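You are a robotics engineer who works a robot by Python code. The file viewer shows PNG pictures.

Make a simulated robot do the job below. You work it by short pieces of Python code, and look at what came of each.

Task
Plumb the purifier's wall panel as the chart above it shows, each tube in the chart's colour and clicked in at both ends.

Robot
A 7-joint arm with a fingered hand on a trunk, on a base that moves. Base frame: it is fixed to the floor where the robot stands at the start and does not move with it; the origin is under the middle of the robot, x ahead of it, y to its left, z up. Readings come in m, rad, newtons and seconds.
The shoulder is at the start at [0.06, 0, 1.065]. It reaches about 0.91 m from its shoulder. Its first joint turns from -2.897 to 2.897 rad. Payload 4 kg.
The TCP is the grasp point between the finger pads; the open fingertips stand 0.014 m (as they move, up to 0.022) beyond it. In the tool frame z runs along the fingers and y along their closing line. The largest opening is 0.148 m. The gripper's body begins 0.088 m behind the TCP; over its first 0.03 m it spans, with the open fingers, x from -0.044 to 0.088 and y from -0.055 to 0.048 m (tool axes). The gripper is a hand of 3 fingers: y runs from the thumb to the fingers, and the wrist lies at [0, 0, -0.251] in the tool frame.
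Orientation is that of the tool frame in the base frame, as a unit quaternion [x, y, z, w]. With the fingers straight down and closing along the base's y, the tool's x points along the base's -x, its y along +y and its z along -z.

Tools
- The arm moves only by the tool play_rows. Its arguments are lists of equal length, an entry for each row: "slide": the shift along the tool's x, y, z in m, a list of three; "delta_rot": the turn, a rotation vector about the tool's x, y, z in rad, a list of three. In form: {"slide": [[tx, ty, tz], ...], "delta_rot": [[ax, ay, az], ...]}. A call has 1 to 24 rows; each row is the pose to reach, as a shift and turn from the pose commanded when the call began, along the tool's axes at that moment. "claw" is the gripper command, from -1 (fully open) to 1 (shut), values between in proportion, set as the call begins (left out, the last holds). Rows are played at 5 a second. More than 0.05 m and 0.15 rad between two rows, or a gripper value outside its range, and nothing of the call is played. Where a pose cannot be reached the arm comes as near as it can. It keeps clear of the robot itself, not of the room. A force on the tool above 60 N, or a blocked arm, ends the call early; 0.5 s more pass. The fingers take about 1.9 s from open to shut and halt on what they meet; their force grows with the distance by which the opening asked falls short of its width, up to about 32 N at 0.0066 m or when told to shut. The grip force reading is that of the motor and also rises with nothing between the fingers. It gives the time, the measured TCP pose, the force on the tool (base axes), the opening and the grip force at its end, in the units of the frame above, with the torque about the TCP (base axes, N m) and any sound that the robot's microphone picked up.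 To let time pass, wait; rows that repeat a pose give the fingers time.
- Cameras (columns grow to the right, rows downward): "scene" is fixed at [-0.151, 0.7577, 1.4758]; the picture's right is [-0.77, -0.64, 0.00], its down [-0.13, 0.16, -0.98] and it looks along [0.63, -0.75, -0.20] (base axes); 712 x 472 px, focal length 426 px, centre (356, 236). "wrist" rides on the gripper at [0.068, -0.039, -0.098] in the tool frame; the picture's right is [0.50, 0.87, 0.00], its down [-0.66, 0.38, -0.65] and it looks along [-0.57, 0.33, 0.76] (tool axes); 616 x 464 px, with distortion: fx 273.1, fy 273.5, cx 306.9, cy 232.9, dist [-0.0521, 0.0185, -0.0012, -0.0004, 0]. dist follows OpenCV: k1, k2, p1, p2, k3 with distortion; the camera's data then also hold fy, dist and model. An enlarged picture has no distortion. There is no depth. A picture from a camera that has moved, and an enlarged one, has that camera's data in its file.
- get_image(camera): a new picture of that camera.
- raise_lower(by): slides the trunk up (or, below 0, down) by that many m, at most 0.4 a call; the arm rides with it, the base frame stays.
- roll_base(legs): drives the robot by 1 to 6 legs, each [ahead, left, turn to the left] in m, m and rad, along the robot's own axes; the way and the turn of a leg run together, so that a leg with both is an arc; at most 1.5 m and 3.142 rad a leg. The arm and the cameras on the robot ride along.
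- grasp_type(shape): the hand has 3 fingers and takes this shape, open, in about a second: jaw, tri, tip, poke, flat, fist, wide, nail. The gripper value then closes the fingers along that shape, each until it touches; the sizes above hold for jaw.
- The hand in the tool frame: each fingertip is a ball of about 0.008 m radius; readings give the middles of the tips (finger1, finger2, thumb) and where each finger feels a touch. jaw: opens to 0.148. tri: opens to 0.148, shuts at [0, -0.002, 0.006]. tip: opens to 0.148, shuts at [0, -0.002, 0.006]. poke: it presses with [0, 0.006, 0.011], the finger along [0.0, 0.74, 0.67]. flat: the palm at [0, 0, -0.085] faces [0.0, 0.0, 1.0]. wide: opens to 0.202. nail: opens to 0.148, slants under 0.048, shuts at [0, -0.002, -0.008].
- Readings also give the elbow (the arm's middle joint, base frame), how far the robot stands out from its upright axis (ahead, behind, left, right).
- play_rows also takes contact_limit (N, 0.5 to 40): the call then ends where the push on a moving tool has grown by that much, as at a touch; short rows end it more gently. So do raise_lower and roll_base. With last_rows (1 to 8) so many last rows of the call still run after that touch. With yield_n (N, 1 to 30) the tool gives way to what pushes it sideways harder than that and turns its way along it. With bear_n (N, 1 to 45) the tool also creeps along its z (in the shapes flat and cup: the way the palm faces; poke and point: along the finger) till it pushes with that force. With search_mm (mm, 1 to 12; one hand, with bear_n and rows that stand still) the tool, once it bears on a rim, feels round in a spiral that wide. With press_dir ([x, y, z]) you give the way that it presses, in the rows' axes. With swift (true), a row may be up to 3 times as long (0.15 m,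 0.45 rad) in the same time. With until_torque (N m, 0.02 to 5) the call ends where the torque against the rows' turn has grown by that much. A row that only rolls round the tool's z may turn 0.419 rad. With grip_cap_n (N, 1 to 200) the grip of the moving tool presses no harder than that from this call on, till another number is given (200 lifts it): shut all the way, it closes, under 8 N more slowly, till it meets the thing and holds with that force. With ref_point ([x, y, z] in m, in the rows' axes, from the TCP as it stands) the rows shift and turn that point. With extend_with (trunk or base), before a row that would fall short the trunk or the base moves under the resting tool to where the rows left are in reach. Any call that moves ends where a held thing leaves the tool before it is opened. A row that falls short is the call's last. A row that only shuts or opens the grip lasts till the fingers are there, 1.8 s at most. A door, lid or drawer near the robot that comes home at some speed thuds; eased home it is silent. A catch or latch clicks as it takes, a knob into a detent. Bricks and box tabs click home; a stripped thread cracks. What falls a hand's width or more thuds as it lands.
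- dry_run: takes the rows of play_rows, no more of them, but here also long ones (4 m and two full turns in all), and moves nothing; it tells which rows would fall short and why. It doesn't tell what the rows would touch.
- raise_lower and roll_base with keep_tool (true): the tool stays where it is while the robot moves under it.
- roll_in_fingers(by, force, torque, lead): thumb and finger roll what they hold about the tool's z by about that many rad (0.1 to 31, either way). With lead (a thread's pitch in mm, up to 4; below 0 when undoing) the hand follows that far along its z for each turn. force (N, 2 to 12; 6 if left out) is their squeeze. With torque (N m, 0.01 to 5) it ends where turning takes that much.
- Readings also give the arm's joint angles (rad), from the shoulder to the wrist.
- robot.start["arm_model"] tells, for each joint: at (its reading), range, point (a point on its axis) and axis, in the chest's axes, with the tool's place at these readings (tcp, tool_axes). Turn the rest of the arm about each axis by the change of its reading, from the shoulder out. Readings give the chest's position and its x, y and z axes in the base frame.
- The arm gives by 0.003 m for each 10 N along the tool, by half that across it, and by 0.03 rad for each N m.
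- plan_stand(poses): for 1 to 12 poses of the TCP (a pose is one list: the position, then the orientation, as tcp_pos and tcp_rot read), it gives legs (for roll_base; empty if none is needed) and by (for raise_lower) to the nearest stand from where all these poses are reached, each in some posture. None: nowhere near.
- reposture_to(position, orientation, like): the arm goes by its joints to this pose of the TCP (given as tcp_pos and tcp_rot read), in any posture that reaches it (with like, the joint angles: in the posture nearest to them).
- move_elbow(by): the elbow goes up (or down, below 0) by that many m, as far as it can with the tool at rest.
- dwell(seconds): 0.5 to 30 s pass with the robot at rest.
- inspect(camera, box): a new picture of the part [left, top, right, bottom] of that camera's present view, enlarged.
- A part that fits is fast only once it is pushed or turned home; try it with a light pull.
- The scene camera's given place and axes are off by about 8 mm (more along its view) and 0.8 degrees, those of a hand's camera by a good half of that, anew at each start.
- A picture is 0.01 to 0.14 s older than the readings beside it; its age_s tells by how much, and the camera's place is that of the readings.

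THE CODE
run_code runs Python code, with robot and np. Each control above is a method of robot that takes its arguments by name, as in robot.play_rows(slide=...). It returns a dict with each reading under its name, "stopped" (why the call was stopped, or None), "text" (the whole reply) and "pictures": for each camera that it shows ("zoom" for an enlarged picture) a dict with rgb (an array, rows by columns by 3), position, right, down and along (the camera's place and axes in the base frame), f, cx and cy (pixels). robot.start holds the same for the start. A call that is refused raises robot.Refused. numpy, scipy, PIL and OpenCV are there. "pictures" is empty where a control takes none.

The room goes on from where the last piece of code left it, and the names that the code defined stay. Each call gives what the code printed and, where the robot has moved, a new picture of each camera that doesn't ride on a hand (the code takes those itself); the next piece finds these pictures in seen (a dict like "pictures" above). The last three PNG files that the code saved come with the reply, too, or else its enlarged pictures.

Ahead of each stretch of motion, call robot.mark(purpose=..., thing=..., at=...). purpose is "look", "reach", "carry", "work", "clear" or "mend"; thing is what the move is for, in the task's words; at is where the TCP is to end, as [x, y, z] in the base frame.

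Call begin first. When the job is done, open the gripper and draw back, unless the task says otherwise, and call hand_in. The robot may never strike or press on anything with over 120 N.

Request:
begin()

```text
The code runs in /workdir/runs/start0.
time: 0.0
tcp_pos: [0.2358, -0.276, 0.9886]
tcp_rot: [0.0, 1.0, 0.0, 0.0]
force: [-0.3, 0.0, 0.7]
moment: [0.03, 0.0, 0.01]
grip_width: 0.1476
grasp_force: 0.1
shape: jaw
fingertips: [[0.071, 0.0406, 0.0056], [-0.072, 0.0408, 0.0063], [0.0002, -0.0815, 0.0066]]
joint angles: [0.007, 0.045, -1.014, 2.18, 0.047, 0.937, -2.62]
elbow: [0.0954, -0.031, 1.3999]
trunk travel left (down, up): [-0.5, 0.09]
robot x, y, heading: [-0.003, 0.0016, 0.001]
stands out: [0.319, 0.285, 0.321, 0.366]
chest position: [0.0014, 0.0005, 1.065]
chest axes: [[1.0, 0.0, 0.0], [0.0, 1.0, 0.0], [0.0, 0.0, 1.0]]
at 0 s; pictures: scene
```

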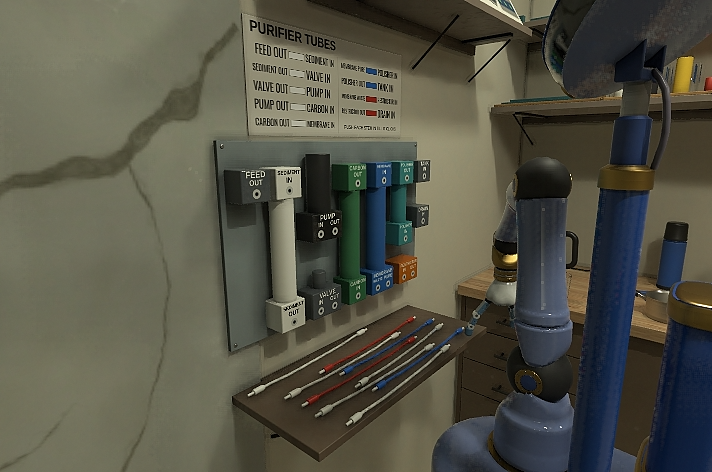

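```python
import json
print(robot.start.keys())
print(json.dumps(robot.start['arm_model']))
print(robot.start['text'])
from PIL import Image
def save(p,name):
    Image.fromarray(p['rgb']).save(name)
r=robot.inspect(camera='scene',box=[240,10,410,140]); print(r['text']); z1=r['pictures']['zoom']; print({k:v for k,v in z1.items() if k!='rgb'}, z1['rgb'].shape)
r=robot.inspect(camera='scene',box=[210,135,440,355]); z2=r['pictures']['zoom']
r=robot.inspect(camera='scene',box=[230,295,490,465]); z3=r['pictures']['zoom']
save(z1,'a.png');save(z2,'b.png');save(z3,'c.png')
```

```text
dict_keys(['stopped', 'text', 'time', 'tcp_pos', 'tcp_rot', 'force', 'moment', 'grip_width', 'grasp_force', 'shape', 'fingertips', 'joint angles', 'elbow', 'trunk travel left (down, up)', 'robot x, y, heading', 'stands out', 'chest position', 'chest axes', 'pictures', 'arm_model'])
{"at": [0.00785, 0.04468, -1.01369, 2.18044, 0.04712, 0.93811, -2.61974], "range": [[-2.86234, 2.86234], [-1.46608, 2.05949], [-2.56563, 2.56563], [0.03491, 2.56563], [-2.86234, 2.86234], [-2.00713, 2.00713], [-3.00197, 3.00197]], "point": [[0.06, 0.0, -0.1617], [0.06, 0.0, 0.0002], [0.0645, 0.0, 0.1011], [0.0941, -0.0313, 0.3356], [0.1479, -0.1215, 0.3038], [0.2363, -0.2752, 0.1738], [0.2363, -0.2752, 0.1038]], "axis": [[0.0, 0.0, -1.0], [0.0078, 1.0, 0.0], [0.0447, -0.0004, 0.999], [0.8521, 0.5221, -0.0379], [0.402, -0.699, -0.5914], [0.8669, 0.4985, 0.0001], [0.0001, 0.0001, -1.0]], "slides": [false, false, false, false, false, false, false], "tcp": [0.2364, -0.2752, -0.0769], "tool_axes": [[-1.0, 0.0, -0.0001], [0.0, 1.0, 0.0001], [0.0001, 0.0001, -1.0]]}
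time: 0.0
tcp_pos: [0.2358, -0.276, 0.9886]
tcp_rot: [0.0, 1.0, 0.0, 0.0]
force: [-0.3, 0.0, 0.7]
moment: [0.03, 0.0, 0.01]
grip_width: 0.1476
grasp_force: 0.1
shape: jaw
fingertips: [[0.071, 0.0406, 0.0056], [-0.072, 0.0408, 0.0063], [0.0002, -0.0815, 0.0066]]
joint angles: [0.007, 0.045, -1.014, 2.18, 0.047, 0.937, -2.62]
elbow: [0.0954, -0.031, 1.3999]
trunk travel left (down, up): [-0.5, 0.09]
robot x, y, heading: [-0.003, 0.0016, 0.001]
stands out: [0.319, 0.285, 0.321, 0.366]
chest position: [0.0014, 0.0005, 1.065]
chest axes: [[1.0, 0.0, 0.0], [0.0, 1.0, 0.0], [0.0, 0.0, 1.0]]
3.63 times; it has an f, cx and cy of its own
{'position': array([-0.151 ,  0.7577,  1.4758]), 'right': array([-0.7677, -0.6408,  0.    ]), 'down': array([-0.1307,  0.1566, -0.979 ]), 'along': array([ 0.6273, -0.7515, -0.204 ]), 'f': 1544.7, 'cx': 468.6, 'cy': 820.6, 'age_s': 0.047} (472, 712, 3)
at 0 s; pictures: a.png, b.png, c.png
```

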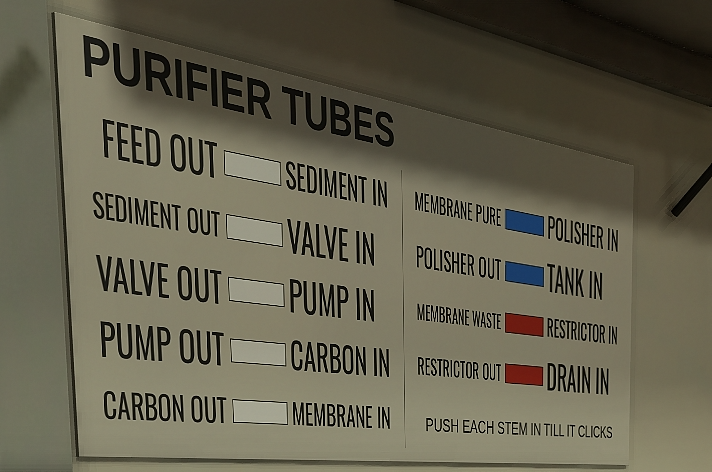

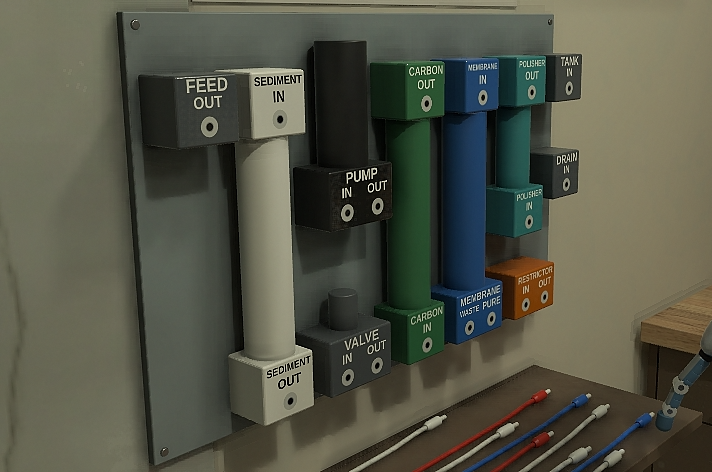

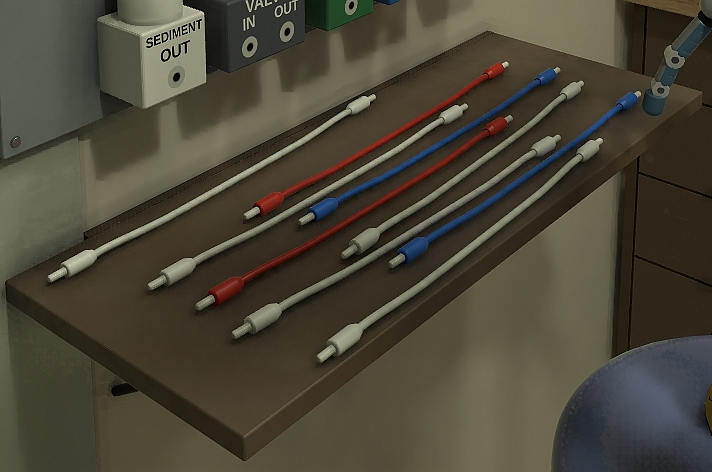

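```python
r=robot.get_image(camera='wrist'); w0=r['pictures']['wrist']; print({k:v for k,v in w0.items() if k!='rgb'}); print(r['text'])
save(w0,'a.png')
r=robot.inspect(camera='scene',box=[215,150,335,230]); z4=r['pictures']['zoom']
r=robot.inspect(camera='scene',box=[235,370,355,450]); z5=r['pictures']['zoom']
save(z4,'b.png');save(z5,'c.png')
```

```text
{'position': array([ 0.1678, -0.3135,  1.0868]), 'right': array([-0.4997,  0.8661, -0.0013]), 'down': array([0.6551, 0.379 , 0.6536]), 'along': array([ 0.5666,  0.3257, -0.7569]), 'f': 273.1, 'cx': 306.9, 'cy': 232.9, 'fy': 273.5, 'dist': array([-0.0521,  0.0185, -0.0012, -0.0004,  0.    ]), 'model': 'radial', 'age_s': 0.044}
taken
at 0 s; pictures: a.png, b.png, c.png
```

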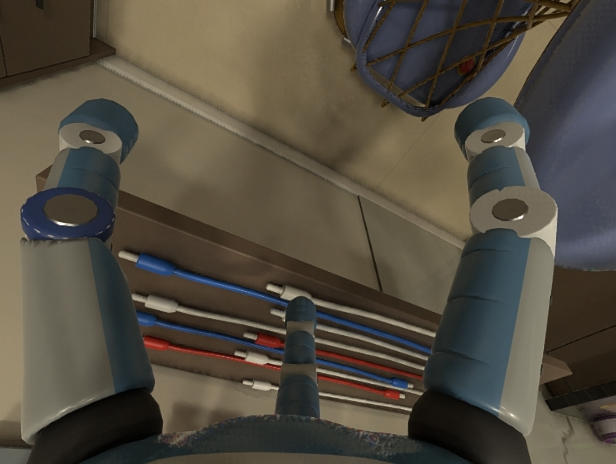

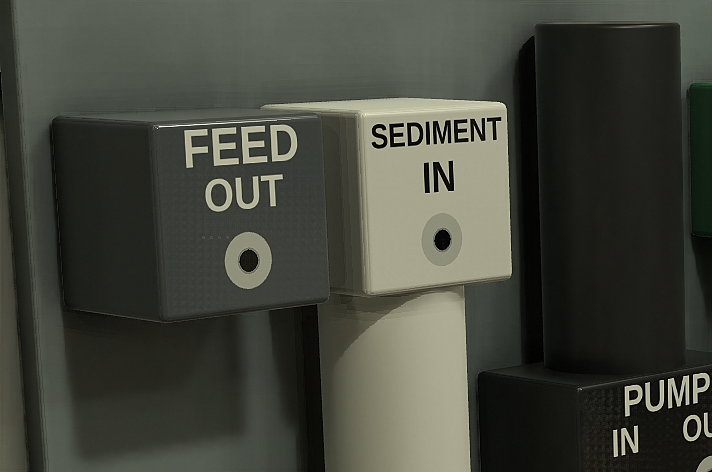

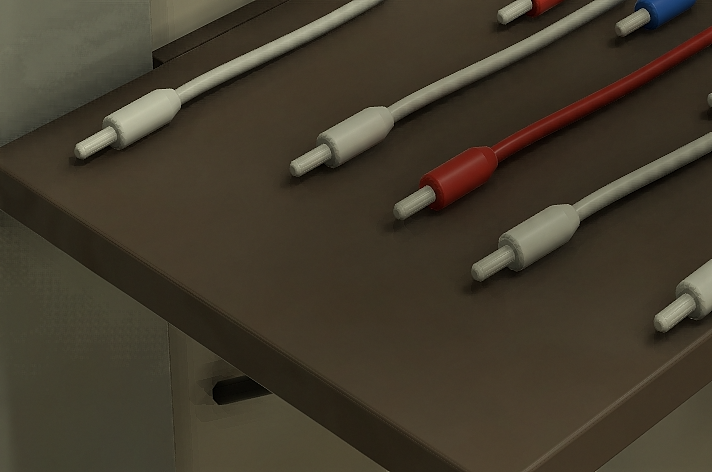

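```python
import cv2
from scipy.spatial.transform import Rotation as Rot
def ray(p,u,v):
    if 'dist' in p and p['dist'] is not None:
        K=np.array([[p['f'],0,p['cx']],[0,p.get('fy',p['f']),p['cy']],[0,0,1.]])
        x,y=cv2.undistortPoints(np.array([[[u,v]]],float),K,np.array(p['dist'],float))[0,0]
    else:
        x=(u-p['cx'])/p['f']; y=(v-p['cy'])/p.get('fy',p['f'])
    d=x*np.array(p['right'])+y*np.array(p['down'])+np.array(p['along'])
    return np.array(p['position'],float), d/np.linalg.norm(d)
def proj(p,P):
    P=np.atleast_2d(np.array(P,float))-p['position']
    c=np.stack([P@p['right'],P@p['down'],P@p['along']],1)
    if 'dist' in p and p['dist'] is not None:
        K=np.array([[p['f'],0,p['cx']],[0,p.get('fy',p['f']),p['cy']],[0,0,1.]])
        return cv2.projectPoints(c,np.zeros(3),np.zeros(3),K,np.array(p['dist'],float))[0][:,0]
    return np.stack([c[:,0]/c[:,2]*p['f']+p['cx'],c[:,1]/c[:,2]*p.get('fy',p['f'])+p['cy']],1)
def tri(rays):
    A=np.zeros((3,3));b=np.zeros(3)
    for o,d in rays:
        M=np.eye(3)-np.outer(d,d);A+=M;b+=M@o
    P=np.linalg.solve(A,b)
    return P,[float(np.linalg.norm((np.eye(3)-np.outer(d,d))@(P-o))) for o,d in rays]
def onplane(r,axis,val):
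    o,d=r; return o+d*(val-o[axis])/d[axis]
np.set_printoptions(precision=4,suppress=True,linewidth=160)
r=robot.inspect(camera='wrist',box=[100,230,300,380]); wz1=r['pictures']['zoom']; print({k:v for k,v in wz1.items() if k!='rgb'})
r=robot.inspect(camera='wrist',box=[220,270,440,435]); wz2=r['pictures']['zoom']
r=robot.inspect(camera='scene',box=[355,300,475,380]); z6=r['pictures']['zoom']
save(wz1,'a.png');save(wz2,'b.png');save(z6,'c.png')
```

```text
{'position': array([ 0.1678, -0.3135,  1.0868]), 'right': array([-0.4997,  0.8661, -0.0013]), 'down': array([0.6551, 0.379 , 0.6536]), 'along': array([ 0.5666,  0.3257, -0.7569]), 'f': 812.9, 'cx': 636.5, 'cy': 8.6, 'age_s': 0.044}
at 0 s; pictures: a.png, b.png, c.png
```

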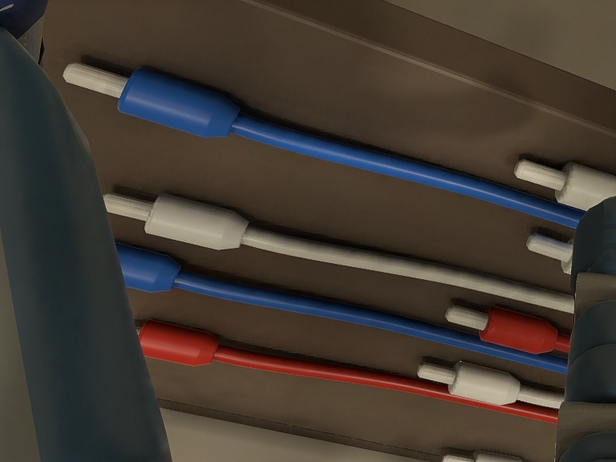

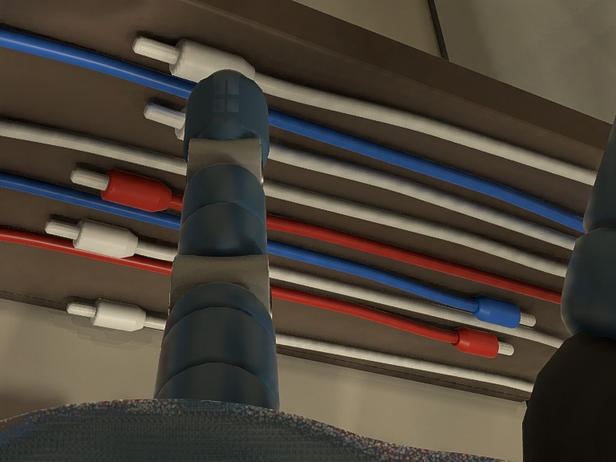

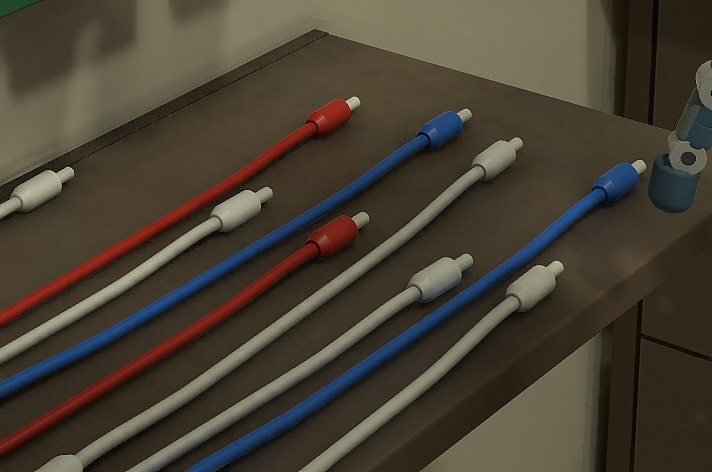

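```python
pairs={'B_front_R':((wz1,65,72),(z6,644,164)),
'W_front_R':((wz1,517,168),(z6,562,265)),
'W3_R':((wz1,529,241),(z6,471,260)),
'R5_R':((wz1,447,314),(z6,368,217)),
'W7_R':((wz1,420,371),(z6,271,191)),
'W9_R':((wz2,68,309),(z6,73,172)),
'W4_R':((wz1,104,203),(z6,522,142)),
'B6_L':((wz2,535,321),(z3,299,222)),
'R8_L':((wz2,514,350),(z3,245,216)),
}
for k,(a,b) in pairs.items():
    print(k,*tri([ray(*a),ray(*b)]))
```

```text
B_front_R [ 0.3645 -0.365   0.9451] [0.0011538791365149873, 0.0011538791365152223]
W_front_R [ 0.3497 -0.2491  0.9387] [0.0005102619734322739, 0.0005102619734323161]
W3_R [ 0.3862 -0.2289  0.9366] [0.0012925183675115896, 0.0012925183675116646]
R5_R [ 0.4462 -0.2346  0.9368] [0.0027636004685944503, 0.002763600468594421]
W7_R [ 0.4978 -0.2269  0.9365] [0.004163196098423914, 0.0041631960984238724]
W9_R [ 0.5893 -0.1825  0.9346] [0.005111602569358152, 0.0051116025693580805]
W4_R [ 0.4254 -0.3508  0.943 ] [0.0028595524618475025, 0.002859552461847342]
B6_L [0.4831 0.0592 0.9297] [0.004755723210361423, 0.004755723210361444]
R8_L [0.526  0.0837 0.9297] [0.0055855642308625395, 0.005585564230862648]
at 0 s; pictures: none, as the robot has not moved
```

```python
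for n,(p,u,v) in {'front_left':(z3,246,436),'back_left':(z3,6,280),'back_right':(z6,328,34),'front_right':(z3,703,92)}.items():
    print(n,onplane(ray(p,u,v),2,0.928))
tipsL=[(318,359),(389,265),(233,334),(342,256),(196,307),(299,222),(148,289),(245,216),(48,280)]
tipsR=[(562,265),(644,164),(471,260),(522,142),(368,217),(470,114),(271,191),(358,102),(73,172)]
for a,b in zip(tipsL,tipsR):
    A=onplane(ray(z3,*a),2,0.936);B=onplane(ray(z6,*b),2,0.936)
    print(A,B,np.linalg.norm(A-B),np.degrees(np.arctan2(*(A-B)[:2])))
r=robot.inspect(camera='scene',box=[320,150,440,230]); z7=r['pictures']['zoom']
r=robot.inspect(camera='scene',box=[315,235,435,315]); z8=r['pictures']['zoom']
r=robot.inspect(camera='scene',box=[250,265,370,345]); z9=r['pictures']['zoom']
save(z7,'a.png');save(z8,'b.png');save(z9,'c.png')
```

```text
front_left [0.3364 0.277  0.928 ]
back_left [0.6162 0.2732 0.928 ]
back_right [ 0.6124 -0.4558  0.928 ]
front_right [ 0.3294 -0.4518  0.928 ]
[0.3452 0.1939 0.936 ] [ 0.3529 -0.255   0.936 ] 0.4488805597165603 -0.984948351177786
[0.3803 0.0644 0.936 ] [ 0.3749 -0.3864  0.936 ] 0.4508961393748755 0.6759703817043335
[0.4135 0.2126 0.936 ] [ 0.3886 -0.232   0.936 ] 0.44528617723501457 3.204064530245335
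[0.4188 0.079  0.936 ] [ 0.4371 -0.371   0.936 ] 0.4504516304025067 -2.326486164365232
[0.4598 0.207  0.936 ] [ 0.4511 -0.2408  0.936 ] 0.4478974214828297 1.1178119920206333
[0.483  0.0617 0.936 ] [ 0.477  -0.3865  0.936 ] 0.4481831845906807 0.7723849781511188
[0.5071 0.2149 0.936 ] [ 0.5048 -0.2353  0.936 ] 0.4502209676479852 0.29593761858575957
[0.5269 0.085  0.936 ] [ 0.5326 -0.3617  0.936 ] 0.4467506976468886 -0.7325827237816206
[0.5789 0.2585 0.936 ] [ 0.5958 -0.1892  0.936 ] 0.44799670764980903 -2.162176635317564
at 0 s; pictures: a.png, b.png, c.png
```

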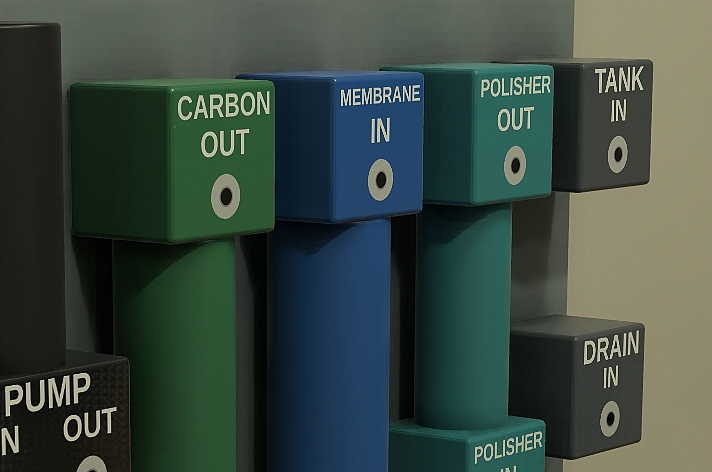

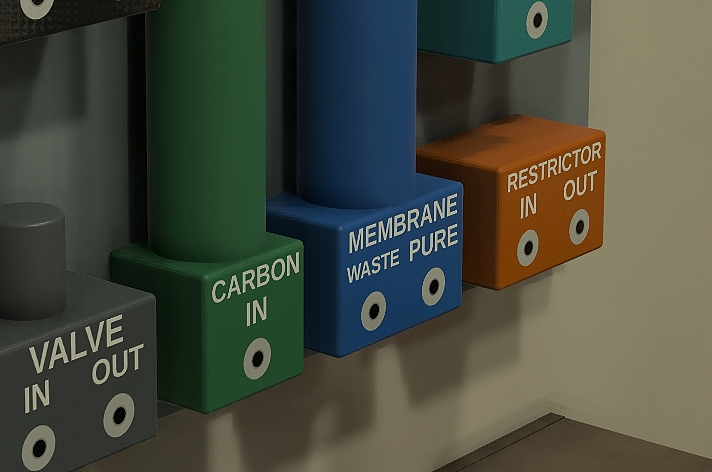

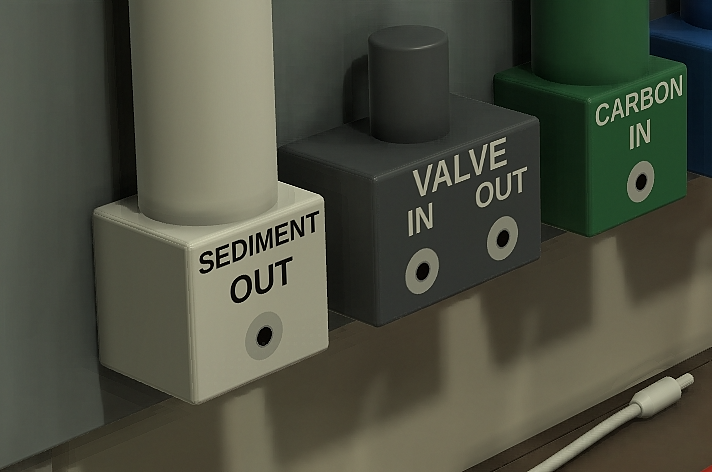

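```python
portpx={'FEED_OUT':(z4,248.5,260.5),'SED_IN':(z4,442,239.5),'SED_OUT':(z9,264,336),'VALVE_IN':(z9,422.5,271),'VALVE_OUT':(z9,502.5,238.5),'CARBON_IN':(z9,640.5,182),
'PUMP_IN':(z2,347.5,212.5),'PUMP_OUT':(z2,377.5,206),'CARBON_OUT':(z7,226,196.5),'MEM_IN':(z7,380.5,179.5),'POL_OUT':(z7,515.5,165.5),'TANK_IN':(z7,618,154.5),'DRAIN_IN':(z7,610,419),
'POL_IN':(z8,537,20),'MEM_WASTE':(z8,373.5,311.5),'MEM_PURE':(z8,433.5,286.5),'RES_IN':(z8,528,248),'RES_OUT':(z8,579.5,227.5)}
for k,v in portpx.items(): print(k,onplane(ray(*v),0,0.54))
# block depth: FEED block left side corners
for xw in (0.60,0.61):
    b=onplane(ray(z4,53,118),0,xw); print('feed back top',b, 'front top',onplane(ray(z4,155,126),1,b[1]),'front bottom',onplane(ray(z4,163,321),1,b[1]))
    b=onplane(ray(z9,94,210),0,xw); print('sed back top',b, 'front top',onplane(ray(z9,187,249),1,b[1]),'front bottom',onplane(ray(z9,195,404),1,b[1]))
# panel corners
for u,v in ((116,12),(553,14),(152,466)):
    print(onplane(ray(z2,u,v),0,0.605))
# plug dims
for u,v in ((65,72),(125,87),(215,113),(236,122)):
    print(onplane(ray(wz1,u,v),2,0.94))
print(np.linalg.norm(onplane(ray(wz1,170,101),2,0.94)-wz1['position']))
```

```text
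FEED_OUT [0.54   0.2369 1.3849]
SED_IN [0.54   0.1511 1.3854]
SED_OUT [0.54   0.1491 1.0859]
VALVE_IN [0.54   0.0619 1.0858]
VALVE_OUT [0.54   0.0132 1.0856]
CARBON_IN [ 0.54   -0.0794  1.0855]
PUMP_IN [0.54   0.0581 1.2763]
PUMP_OUT [0.54   0.0096 1.2763]
CARBON_OUT [ 0.54   -0.0779  1.3865]
MEM_IN [ 0.54   -0.1903  1.3872]
POL_OUT [ 0.54   -0.304   1.3875]
TANK_IN [ 0.54   -0.4021  1.388 ]
DRAIN_IN [ 0.54   -0.4027  1.2465]
POL_IN [ 0.54   -0.3046  1.2062]
MEM_WASTE [ 0.54   -0.1675  1.0852]
MEM_PURE [ 0.54   -0.2169  1.0853]
RES_IN [ 0.54   -0.3013  1.0851]
RES_OUT [ 0.54   -0.3511  1.0847]
feed back top [0.6    0.2693 1.4316] front top [0.5425 0.2693 1.431 ] front bottom [0.544  0.2693 1.3675]
sed back top [0.6    0.1812 1.1321] front top [0.5452 0.1812 1.1298] front bottom [0.544  0.1812 1.0678]
feed back top [0.61   0.2628 1.431 ] front top [0.5517 0.2628 1.4304] front bottom [0.5532 0.2628 1.366 ]
sed back top [0.61   0.1735 1.1276] front top [0.5545 0.1735 1.1252] front bottom [0.5532 0.1735 1.0624]
[0.605  0.2852 1.4887]
[ 0.605  -0.4566  1.4943]
[0.605  0.2788 1.0407]
[ 0.3696 -0.3663  0.94  ]
[ 0.3678 -0.3522  0.94  ]
[ 0.3665 -0.3298  0.94  ]
[ 0.3674 -0.3241  0.94  ]
0.24942849540599016
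at 0 s; pictures: none, as the robot has not moved
```

```python
lib = r'''
import numpy as np, cv2
from scipy.spatial.transform import Rotation as Rot, Slerp
from scipy.optimize import least_squares
def unit(v):
    v=np.array(v,float); return v/np.linalg.norm(v)
AM=robot.start['arm_model']
Q0=np.array(AM['at']);QR=np.array(AM['range']);AP=np.array(AM['point']);AX=np.array([unit(a) for a in AM['axis']])
T0=np.array(AM['tcp']);R0=Rot.from_matrix(np.array(AM['tool_axes']).T).as_matrix()
def rodr(a,t):
    K=np.array([[0,-a[2],a[1]],[a[2],0,-a[0]],[-a[1],a[0],0]]);return np.eye(3)+np.sin(t)*K+(1-np.cos(t))*K@K
def fk(q,chest=(0,0,1.065),full=False):
    R=np.eye(3);t=np.array(chest,float);pts=[];axs=[]
    for i in range(7):
        pts.append(R@AP[i]+t);axs.append(R@AX[i])
        Ri=rodr(AX[i],q[i]-Q0[i]); t=t+R@(AP[i]-Ri@AP[i]); R=R@Ri
    if full: return R@T0+t,R@R0,np.array(pts),np.array(axs)
    return R@T0+t,R@R0
def ik(p,R,q,chest=(0,0,1.065),it=60,margin=0.05,center=0.0):
    q=np.array(q,float)
    for k in range(it):
        pp,RR,pts,axs=fk(q,chest,True)
        e=np.r_[p-pp,0.3*Rot.from_matrix(R@RR.T).as_rotvec()]
        if np.linalg.norm(e)<2e-5 and (center==0 or k>20): break
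        J=np.vstack([np.cross(axs,pp-pts).T,0.3*axs.T])
        W=np.ones(7)
        for _ in range(3):
            Jw=J*W
            Ji=Jw.T@np.linalg.inv(Jw@Jw.T+1e-5*np.eye(6))
            dq=W*(Ji@e)
            bad=((q>=QR[:,1]-margin-1e-6)&(dq>0))|((q<=QR[:,0]+margin+1e-6)&(dq<0))
            if not bad.any(): break
            W[bad]=0
        if center and k<20:
            mid=QR.mean(1);half=(QR[:,1]-QR[:,0])/2
            g=-((q-mid)/half)**5
            dq=dq+center*(np.eye(7)-np.linalg.pinv(J)@J)@g
        m=np.abs(dq).max()
        if m>0.3:dq*=0.3/m
        q=np.clip(q+dq,QR[:,0]+margin,QR[:,1]-margin)
    pp,RR=fk(q,chest)
    return q,np.linalg.norm(p-pp),np.linalg.norm(Rot.from_matrix(R@RR.T).as_rotvec())
TOPDIR={'T':np.array([0,-1.,0]),'F1':np.array([np.sqrt(3)/2,0.5,0]),'F2':np.array([-np.sqrt(3)/2,0.5,0])}
def graspR(a,u,th,top):
    a=unit(a);u=unit(np.array(u,float)-a*(a@u));th=np.radians(th)
    z=a*np.sin(th)-u*np.cos(th);t=a*np.cos(th)+u*np.sin(th)
    tt=TOPDIR[top];zz=np.array([0,0,1.])
    return np.stack([t,np.cross(z,t),z],1)@np.stack([tt,np.cross(zz,tt),zz],1).T
def pinch_tool(top,r=0.0173): return -TOPDIR[top]*r/2+np.array([0,0,0.006])
def grasp_pose(P,a,u,th,top):
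    R=graspR(a,u,th,top); return np.array(P,float)-R@pinch_tool(top),R
'''
open('lib1.py','w').write(lib); exec(lib)
print({k:robot.start[k] for k in ('tcp_pos','tcp_rot','joint angles','chest position')})
ports0={k:onplane(ray(*v),0,0.54) for k,v in portpx.items()}
rng=np.random.default_rng(0)
def sols(p,R,chest,n=12):
    out=[]
    for i in range(n):
        q=np.array([rng.uniform(-1,1),rng.uniform(-0.3,0.8),rng.uniform(-1,1),rng.uniform(1.2,2.3),rng.uniform(-1.5,1.5),rng.uniform(0.3,1.5),rng.uniform(-2.8,2.8)])
        q,e1,e2=ik(p,R,q,chest,center=0.3)
        if e1<1e-3 and e2<5e-3: out.append(q)
    return out
for top in ('T','F1'):
    print(top)
    tests={'R end T4':([0.437,-0.34,0.938],[0,-1,0]),'R end T8':([0.533,-0.33,0.938],[0,-1,0]),'L end T7':([0.507,0.185,0.938],[0,1,0]),'L end T2':([0.38,0.035,0.938],[0,1,0]),
     'MEM_IN':(ports0['MEM_IN']-[0.018,0,0],[1,0,0]),'TANK':(ports0['TANK_IN']-[0.018,0,0],[1,0,0]),'VALVE':(ports0['VALVE_OUT']-[0.018,0,0],[1,0,0]),'RES':(ports0['RES_OUT']-[0.018,0,0],[1,0,0])}
    for k,(P,a) in tests.items():
        p,R=grasp_pose(P,a,[0,0,1],55,top)
        S=sols(p,R,(0,0,1.1))
        S=sorted(S,key=lambda q:-fk(q,(0,0,1.1),True)[2][3][2])
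        print(' ',k,len(S),*(np.round(S[0],2),np.round(fk(S[0],(0,0,1.1),True)[2][3],2)) if S else '')
```

```text
{'tcp_pos': [0.2358, -0.276, 0.9886], 'tcp_rot': [0.0, 1.0, 0.0, 0.0], 'joint angles': [0.007, 0.045, -1.014, 2.18, 0.047, 0.937, -2.62], 'chest position': [0.0014, 0.0005, 1.065]}
T
  R end T4 12 [ 0.34  0.58 -0.01  2.07 -1.54  0.88 -0.61] [ 0.26 -0.07  1.36]
  R end T8 11 [ 0.26  0.75  0.01  1.71 -1.33  0.96 -0.84] [ 0.31 -0.07  1.32]
  L end T7 11 [ 0.05  0.67 -0.    1.88  1.17  1.1   0.67] [ 0.3  -0.01  1.34]
  L end T2 12 [ 0.48  0.52 -0.01  2.21  0.9   1.2   0.39] [ 0.24 -0.09  1.37]
  MEM_IN 12 [ 0.76 -0.08  0.11  1.44  0.63  1.02  2.38] [ 0.07 -0.    1.44]
  TANK 7 [1.07 0.52 0.18 0.63 0.66 1.38 2.28] [ 0.16 -0.17  1.37]
  VALVE 12 [-0.66 -0.13 -0.57  2.45 -2.52  0.2  -0.62] [ 0.06 -0.02  1.44]
  RES 6 [1.15 0.37 0.26 1.85 1.23 0.68 1.29] [ 0.13 -0.14  1.4 ]
F1
  R end T4 11 [ 0.32  0.58 -0.03  2.07 -1.53  0.87 -2.71] [ 0.26 -0.07  1.36]
  R end T8 10 [ 0.24  0.75 -0.02  1.71 -1.31  0.94 -2.94] [ 0.31 -0.06  1.32]
  L end T7 12 [-0.01  0.67 -0.07  1.88  1.2   1.13 -1.44] [0.3  0.   1.34]
  L end T2 11 [ 0.51  0.52  0.03  2.21  0.88  1.18 -1.7 ] [ 0.23 -0.1   1.37]
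  MEM_IN 10 [ 0.72 -0.08  0.07  1.44  0.62  1.02  0.29] [ 0.07 -0.01  1.44]
  TANK 12 [1.03 0.52 0.07 0.63 0.73 1.4  0.17] [ 0.16 -0.17  1.37]
  VALVE 12 [-0.15 -0.11 -0.1   2.45  0.32 -0.17  0.75] [ 0.06 -0.    1.44]
  RES 8 [ 0.83  0.36 -0.14  1.85  1.35  0.79 -0.86] [ 0.16 -0.12  1.4 ]
at 0 s; pictures: none, as the robot has not moved
```

```python
r=robot.inspect(camera='scene',box=[430,230,600,345]); z10=r['pictures']['zoom']
r=robot.inspect(camera='scene',box=[400,130,712,472]); z11=r['pictures']['zoom']
save(z10,'a.png');save(z11,'b.png')
print(proj(z10,[[0.2358,-0.276,0.9886],[0.2358-0.071,-0.276+0.0406,0.9886-0.0056],[0.2358+0.072,-0.276+0.0408,0.9886-0.0063],[0.2358,-0.276,0.9886+0.088],[0.2358,-0.276,0.9886+0.136],[0.2358,-0.276,0.9886+0.251]]))
print(proj(w0,[[0.2358,-0.276,0.9886],[0.2358-0.071,-0.276+0.0406,0.9886-0.0056],[0.2358+0.072,-0.276+0.0408,0.9886-0.0063],[0.2358,-0.276-0.0815,0.9886-0.0066]]))
print(z10['f'])
```

```text
[[273.7571 437.4634]
 [361.7069 501.9578]
 [140.5174 436.5606]
 [283.0577 307.5455]
 [288.2598 234.8793]
 [301.1112  55.3609]]
[[303.9013 221.0377]
 [487.2203 127.846 ]
 [303.9261 311.4304]
 [121.6047 127.9528]]
1746.2
at 0 s; pictures: a.png, b.png
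```

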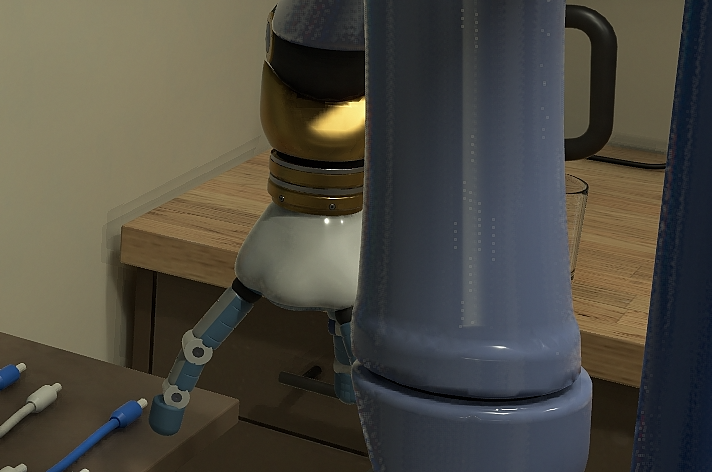

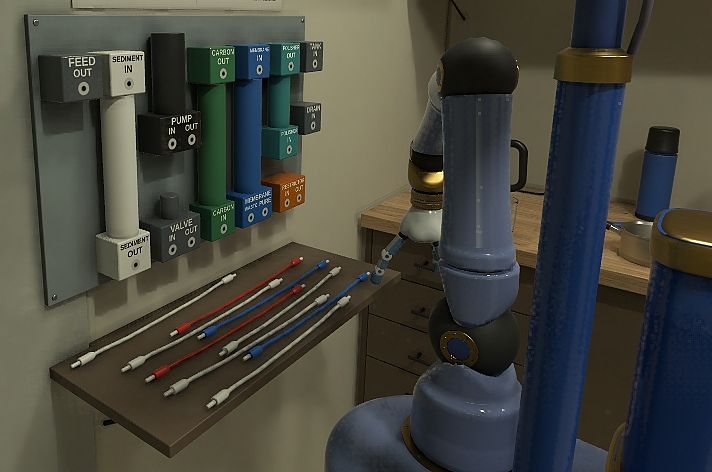

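```python
lib2 = r'''
from scipy.interpolate import BSpline
from PIL import Image, ImageDraw
def pose_of(r): return np.array(r['tcp_pos'],float),Rot.from_quat(r['tcp_rot']).as_matrix()
def claw_of(w): return float(np.clip(1-2*w/0.148,-1,1))
def path(keys,v=0.035,w=0.12,ease=True,nmin=2):
    """keys: poses, used as control points of a smooth curve from the commanded pose"""
    K=[S['cmd']]+list(keys);n=len(K);k=min(2,n-1)
    t=np.r_[[0]*k,np.linspace(0,1,n-k+1),[1]*k]
    Ps=np.array([p for p,_ in K]);Qs=[Rot.from_matrix(R).as_quat() for _,R in K]
    for i in range(1,n):
        if Qs[i]@Qs[i-1]<0:Qs[i]=-Qs[i]
    u=np.linspace(0,1,400)
    P=BSpline(t,Ps,k)(u);Q=Rot.from_quat(BSpline(t,np.array(Qs),k)(u))
    c=np.maximum(np.linalg.norm(np.diff(P,axis=0),axis=1)/v,(Q[:-1].inv()*Q[1:]).magnitude()/w)
    s=np.r_[0,np.cumsum(c+1e-9)];L=s[-1]
    N=max(nmin,int(np.ceil(L)))
    while True:
        st=np.ones(N)
        if ease and N>=4: st[0]=0.5;st[-1]=0.35;st[-2]=0.7
        if st.sum()>=L-1e-6:break
        N+=1
    ss=np.cumsum(st)/st.sum()*L;uu=np.clip(np.interp(ss,s,u),0,1)
    return [(BSpline(t,Ps,k)(x),Rot.from_quat(BSpline(t,np.array(Qs),k)(x)).as_matrix()) for x in uu]
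def rows(poses):
    p0,R0_=S['cmd']
    return dict(slide=[[float(x) for x in R0_.T@(p-p0)] for p,R in poses],delta_rot=[[float(x) for x in Rot.from_matrix(R0_.T@R).as_rotvec()] for p,R in poses])
def brief(r):
    p,R=pose_of(r);pc,Rc=S['cmd']
    print('t',r['time'],'stop',r['stopped'],'| p',p,'dcmd mm',np.round((p-pc)*1e3,1),'deg',np.round(np.degrees(Rot.from_matrix(R@Rc.T).as_rotvec()),2),'| F',r['force'],'M',r.get('moment'),'| w',r['grip_width'],'gf',r['grasp_force'],'| q',r['joint angles'])
    known=('stopped','text','time','tcp_pos','tcp_rot','force','moment','grip_width','grasp_force','shape','fingertips','joint angles','elbow','trunk travel left (down, up)','robot x, y, heading','stands out','chest position','chest axes','pictures')
    ex={k:v for k,v in r.items() if k not in known}
    if ex: print('   ',ex)
def play(poses,quiet=False,**kw):
    assert len(poses)<=24,len(poses)
    r=robot.play_rows(**rows(poses),**kw)
    S['r']=r;S['log'].append(r)
    if r['stopped'] or 'bear_n' in kw or 'yield_n' in kw: S['cmd']=pose_of(r)
    else: S['cmd']=poses[-1]
    if not quiet: brief(r)
    return r
def dry(poses):
    r=robot.dry_run(**rows(poses[-24:] if len(poses)>24 else poses)); print(r['text']); return r
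def track(poses,q=None,chest=None):
    q=np.array(S['r']['joint angles'] if q is None else q,float);chest=S['r']['chest position'] if chest is None else chest
    out=[]
    for p,R in poses:
        q,e1,e2=ik(p,R,q,chest);out.append(np.r_[q,e1,e2])
    return np.array(out)
def pic(cam,box=None):
    r=robot.inspect(camera=cam,box=[int(round(b)) for b in box]) if box is not None else robot.get_image(camera=cam)
    p=r['pictures']['zoom' if box is not None else cam]
    p['cam']=cam;p['tcp']=pose_of(S['r']);p['tips']=np.array(S['r']['fingertips']);p['n']=len(S['log'])
    return p
def mark(purpose,thing,at): robot.mark(purpose=purpose,thing=thing,at=[float(x) for x in at])
'''
open('lib2.py','w').write(lib2); exec(lib2)
S={'cmd':pose_of(robot.start),'r':robot.start,'log':[]}
for p in (w0,wz1,wz2): p['cam']='wrist';p['tcp']=pose_of(robot.start);p['n']=0;p['tips']=np.array(robot.start['fingertips'])
for p in (z1,z2,z3,z4,z5,z6,z7,z8,z9,z10,z11): p['cam']='scene'
TH=56
pre=grasp_pose([0.43,-0.295,1.01],[0,-1,0],[0,0,1],TH,'T')
mid=(np.array([0.29,-0.29,1.05]),graspR([0,-1,0],[0,0,1],25,'T'))
ps=path([mid,pre]);print(len(ps));print(track(ps)); dry(ps)
```

```text
10
[[-0.0362 -0.0107 -0.9988  2.1871 -0.0526  0.914  -2.5023  0.      0.    ]
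 [-0.0942 -0.0832 -0.9321  2.201  -0.2366  0.8751 -2.2696  0.      0.    ]
 [-0.1111 -0.1063 -0.8408  2.2128 -0.3931  0.8426 -2.0647  0.      0.    ]
 [-0.1215 -0.0929 -0.7556  2.2209 -0.5377  0.8139 -1.8704  0.      0.    ]
 [-0.1372 -0.0515 -0.6855  2.2228 -0.6807  0.7929 -1.6754  0.      0.    ]
 [-0.1627  0.0146 -0.6346  2.2159 -0.8216  0.7839 -1.4796  0.      0.    ]
 [-0.1979  0.1038 -0.6042  2.1966 -0.9525  0.7882 -1.2909  0.      0.    ]
 [-0.2379  0.2147 -0.5909  2.1618 -1.063   0.8046 -1.1196  0.      0.    ]
 [-0.2653  0.3039 -0.5888  2.1264 -1.124   0.8219 -1.0145  0.      0.    ]
 [-0.2779  0.3516 -0.589   2.1049 -1.1491  0.8322 -0.9672  0.      0.    ]]
every row is in reach
fingertips at the last pose, as now bent (base frame): [[0.36, -0.276, 0.982], [0.502, -0.276, 0.982], [0.431, -0.345, 1.084]]
at 0 s; pictures: scene
```

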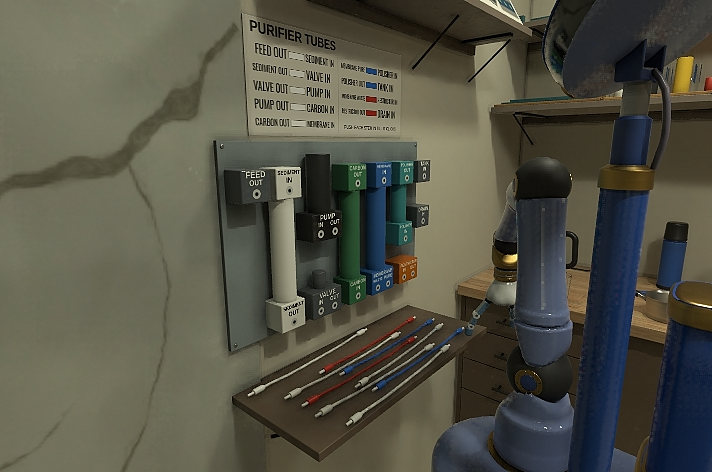

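```python
mark('reach','white tube (CARBON OUT to MEMBRANE IN), first end',[0.43,-0.33,0.945])
r=play(ps,claw=claw_of(0.030)); print(r['text'])
w1=pic('wrist'); save(w1,'a.png')
w1z=pic('wrist',[230,170,430,320]); save(w1z,'b.png')
s1z=pic('scene',[380,250,500,350]); save(s1z,'c.png')
```

```text
t 2.5 stop None | p [ 0.4301 -0.2925  1.0184] dcmd mm [ 0.1  2.4 -2.1] deg [-0.1  -0.05 -0.1 ] | F [-0.1, -1.0, 0.1] M [0.0, 0.02, -0.01] | w 0.0288 gf 0.1 | q [-0.281, 0.36, -0.585, 2.1, -1.141, 0.838, -0.963]
    {"joints allow a turn about the tool's z of": [5.934, -2.094]}
time: 2.5
tcp_pos: [0.4301, -0.2925, 1.0184]
tcp_rot: [0.001, 0.882, -0.47, 0.0]
force: [-0.1, -1.0, 0.1]
moment: [0.0, 0.02, -0.01]
grip_width: 0.0288
grasp_force: 0.1
shape: jaw
fingertips: [[0.0118, 0.0069, 0.0033], [-0.0126, 0.0073, 0.0035], [0.0003, -0.0185, 0.0028]]
joint angles: [-0.281, 0.36, -0.585, 2.1, -1.141, 0.838, -0.963]
elbow: [0.2062, 0.0225, 1.369]
joints allow a turn about the tool's z of: [5.934, -2.094]
trunk travel left (down, up): [-0.5, 0.09]
robot x, y, heading: [-0.003, 0.0016, 0.001]
stands out: [0.488, 0.285, 0.321, 0.316]
chest position: [0.0012, 0.0005, 1.065]
chest axes: [[1.0, 0.0, 0.0002], [0.0, 1.0, 0.0], [-0.0002, 0.0, 1.0]]
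at 2 s; pictures: scene, a.png, b.png, c.png
```

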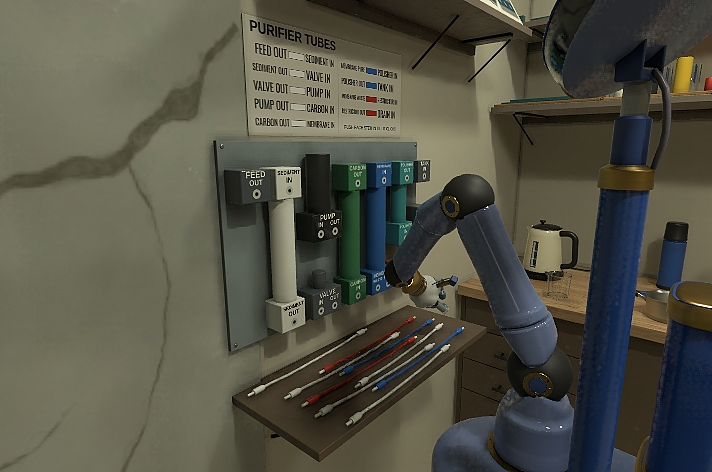

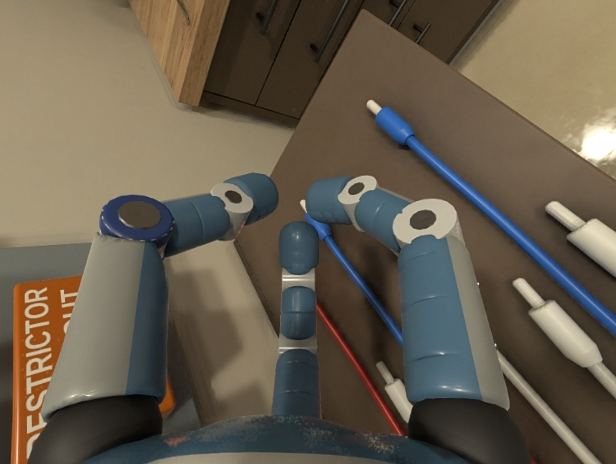

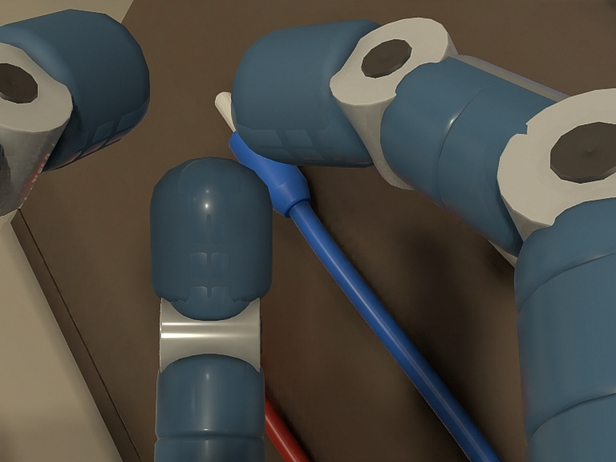

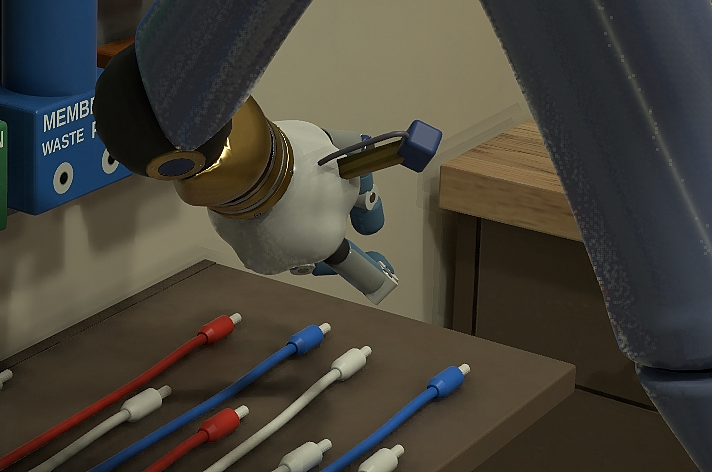

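```python
r=robot.dry_run(slide=[[0,0,0]],delta_rot=[[0,0,0]]); print(r)
r=robot.get_image(camera='wrist'); print({k:v for k,v in r.items() if k!='pictures'}); print({k:v for k,v in r['pictures']['wrist'].items() if k!='rgb'})
w1b=pic('wrist'); save(w1b,'a.png')
print({k:v for k,v in w1.items() if k!='rgb'})
print(S['cmd'][0], fk(S['r']['joint angles'],S['r']['chest position'])[0], fk(robot.start['joint angles'],robot.start['chest position'])[0])
p,R=pose_of(S['r'])
print(proj(w1b,p+np.array(S['r']['fingertips'])@R.T))
print(R.T@(w1b['position']-p), R.T@w1b['right'],R.T@w1b['down'],R.T@w1b['along'])
p,R=pose_of(robot.start);print(R.T@(w0['position']-p), R.T@w0['right'],R.T@w0['down'],R.T@w0['along'])
```

```text
{'stopped': None, 'text': 'every row is in reach\nfingertips at the last pose, as now bent (base frame): [[0.419, -0.293, 1.012], [0.443, -0.293, 1.012], [0.431, -0.308, 1.033]]', 'every row is in reach': '', 'fingertips at the last pose, as now bent (base frame)': [[0.419, -0.293, 1.012], [0.443, -0.293, 1.012], [0.431, -0.308, 1.033]], 'pictures': {}}
{'stopped': None, 'text': 'taken', 'taken': ''}
{'position': array([ 0.3623, -0.2325,  1.1072]), 'right': array([-0.5007,  0.4843, -0.7175]), 'down': array([0.6561, 0.753 , 0.0505]), 'along': array([ 0.5647, -0.4455, -0.6948]), 'f': 273.1, 'cx': 306.9, 'cy': 232.9, 'fy': 273.5, 'dist': array([-0.0521,  0.0185, -0.0012, -0.0004,  0.    ]), 'model': 'radial', 'age_s': 0.036}
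{'position': array([ 0.3623, -0.2325,  1.1072]), 'right': array([-0.5007,  0.4843, -0.7175]), 'down': array([0.6561, 0.753 , 0.0505]), 'along': array([ 0.5647, -0.4455, -0.6948]), 'f': 273.1, 'cx': 306.9, 'cy': 232.9, 'fy': 273.5, 'dist': array([-0.0521,  0.0185, -0.0012, -0.0004,  0.    ]), 'model': 'radial', 'age_s': 0.036, 'cam': 'wrist', 'tcp': (array([ 0.4301, -0.2925,  1.0184]), array([[-1.    ,  0.0018, -0.0009],
       [ 0.0018,  0.5577, -0.8301],
       [-0.0009, -0.8301, -0.5577]])), 'tips': array([[ 0.0118,  0.0069,  0.0033],
       [-0.0126,  0.0073,  0.0035],
       [ 0.0003, -0.0185,  0.0028]]), 'n': 1}
[ 0.43   -0.2949  1.0205] [ 0.4313 -0.2924  1.0188] [ 0.2381 -0.275   0.9882]
[[334.4356 205.6397]
 [308.2534 239.889 ]
 [273.1949 201.1902]]
[ 0.0678 -0.0404 -0.0993] [ 0.5022  0.8648 -0.0014] [-0.6548  0.3792 -0.6538] [-0.5648  0.3293  0.7567]
[ 0.068  -0.0375 -0.0982] [0.4997 0.8661 0.0013] [-0.6551  0.379  -0.6536] [-0.5666  0.3257  0.7569]
at 2 s; pictures: scene, a.png
```

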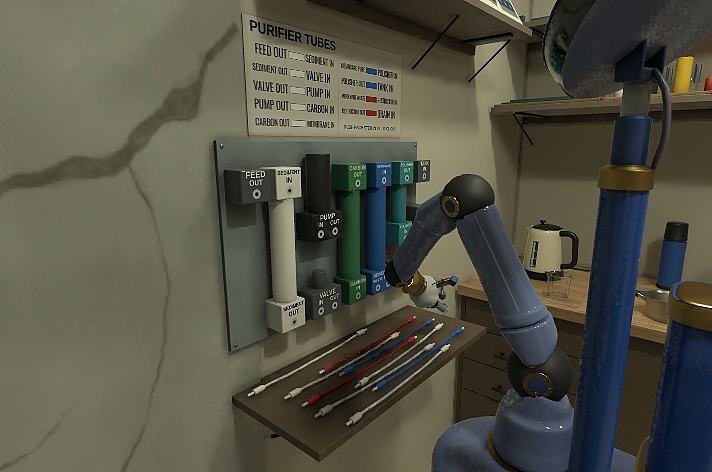

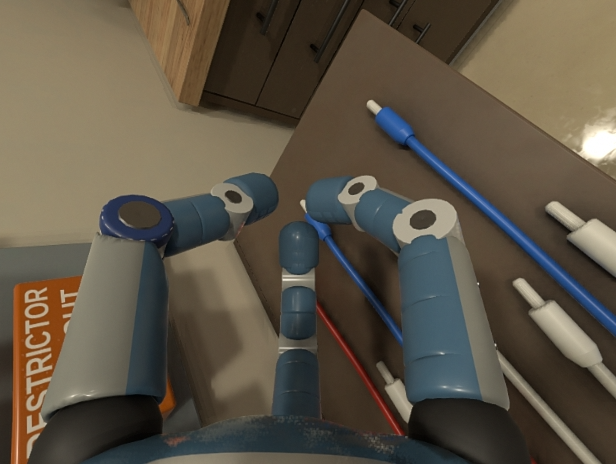

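```python
CAMP=np.array([0.068,-0.039,-0.098])
a_=unit([-0.5657,0.3275,0.7568]); r_=np.array([0.501,0.8655,0]); r_=unit(r_-a_*(a_@r_)); CAMR=np.stack([r_,np.cross(a_,r_),a_],1); print(CAMR.T)
def toolcam(p,cp=None,cr=None):
    cp=CAMP if cp is None else cp; cr=CAMR if cr is None else cr
    q=dict(p);q['position']=cp;q['right']=cr[:,0];q['down']=cr[:,1];q['along']=cr[:,2];return q
def fingerpt(p,u,v,top,off):
    t=TOPDIR[top];n=np.cross([0,0,1.],t)
    if n@CAMP<0:n=-n
    o,d=ray(toolcam(p),u,v);P=o+d*(off-o@n)/(d@n);return np.round([P@t,P[2]],4)
for nm,p,pts in (('open',w0,{'T':[(69,208),(93,136)],'F1':[(509,208),(492,136)]}),('now',w1,{'T':[(139,214),(232,197)],'F1':[(423,219),(357,187)]})):
    for top,l in pts.items(): print(nm,top,[fingerpt(p,u,v,top,0.0105) for u,v in l])
```

```text
[[ 0.501   0.8654 -0.    ]
 [-0.655   0.3791 -0.6537]
 [-0.5657  0.3275  0.7568]]
open T [array([ 0.0682, -0.0487]), array([ 0.0789, -0.0198])]
open F1 [array([ 0.0631, -0.0451]), array([ 0.0744, -0.0138])]
now T [array([ 0.0556, -0.0426]), array([ 0.0353, -0.0195])]
now F1 [array([ 0.0444, -0.0374]), array([ 0.0286, -0.0074])]
at 2 s; pictures: none, as the robot has not moved
```

```python
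w1c=pic('wrist',[340,80,460,170]); save(w1c,'a.png')
w1d=pic('wrist',[490,190,616,380]); save(w1d,'b.png')
w1e=pic('wrist',[330,330,450,440]); save(w1e,'c.png')
for p in (w1c,w1d,w1e): print(p['f'],p['cx'],p['cy'],p['rgb'].shape)
```

```text
1350.0 -162.7 773.3 (462, 616, 3)
640.0 -143.9 103.0 (462, 616, 3)
1080.6 -31.7 -386.9 (462, 616, 3)
at 2 s; pictures: a.png, b.png, c.png
```

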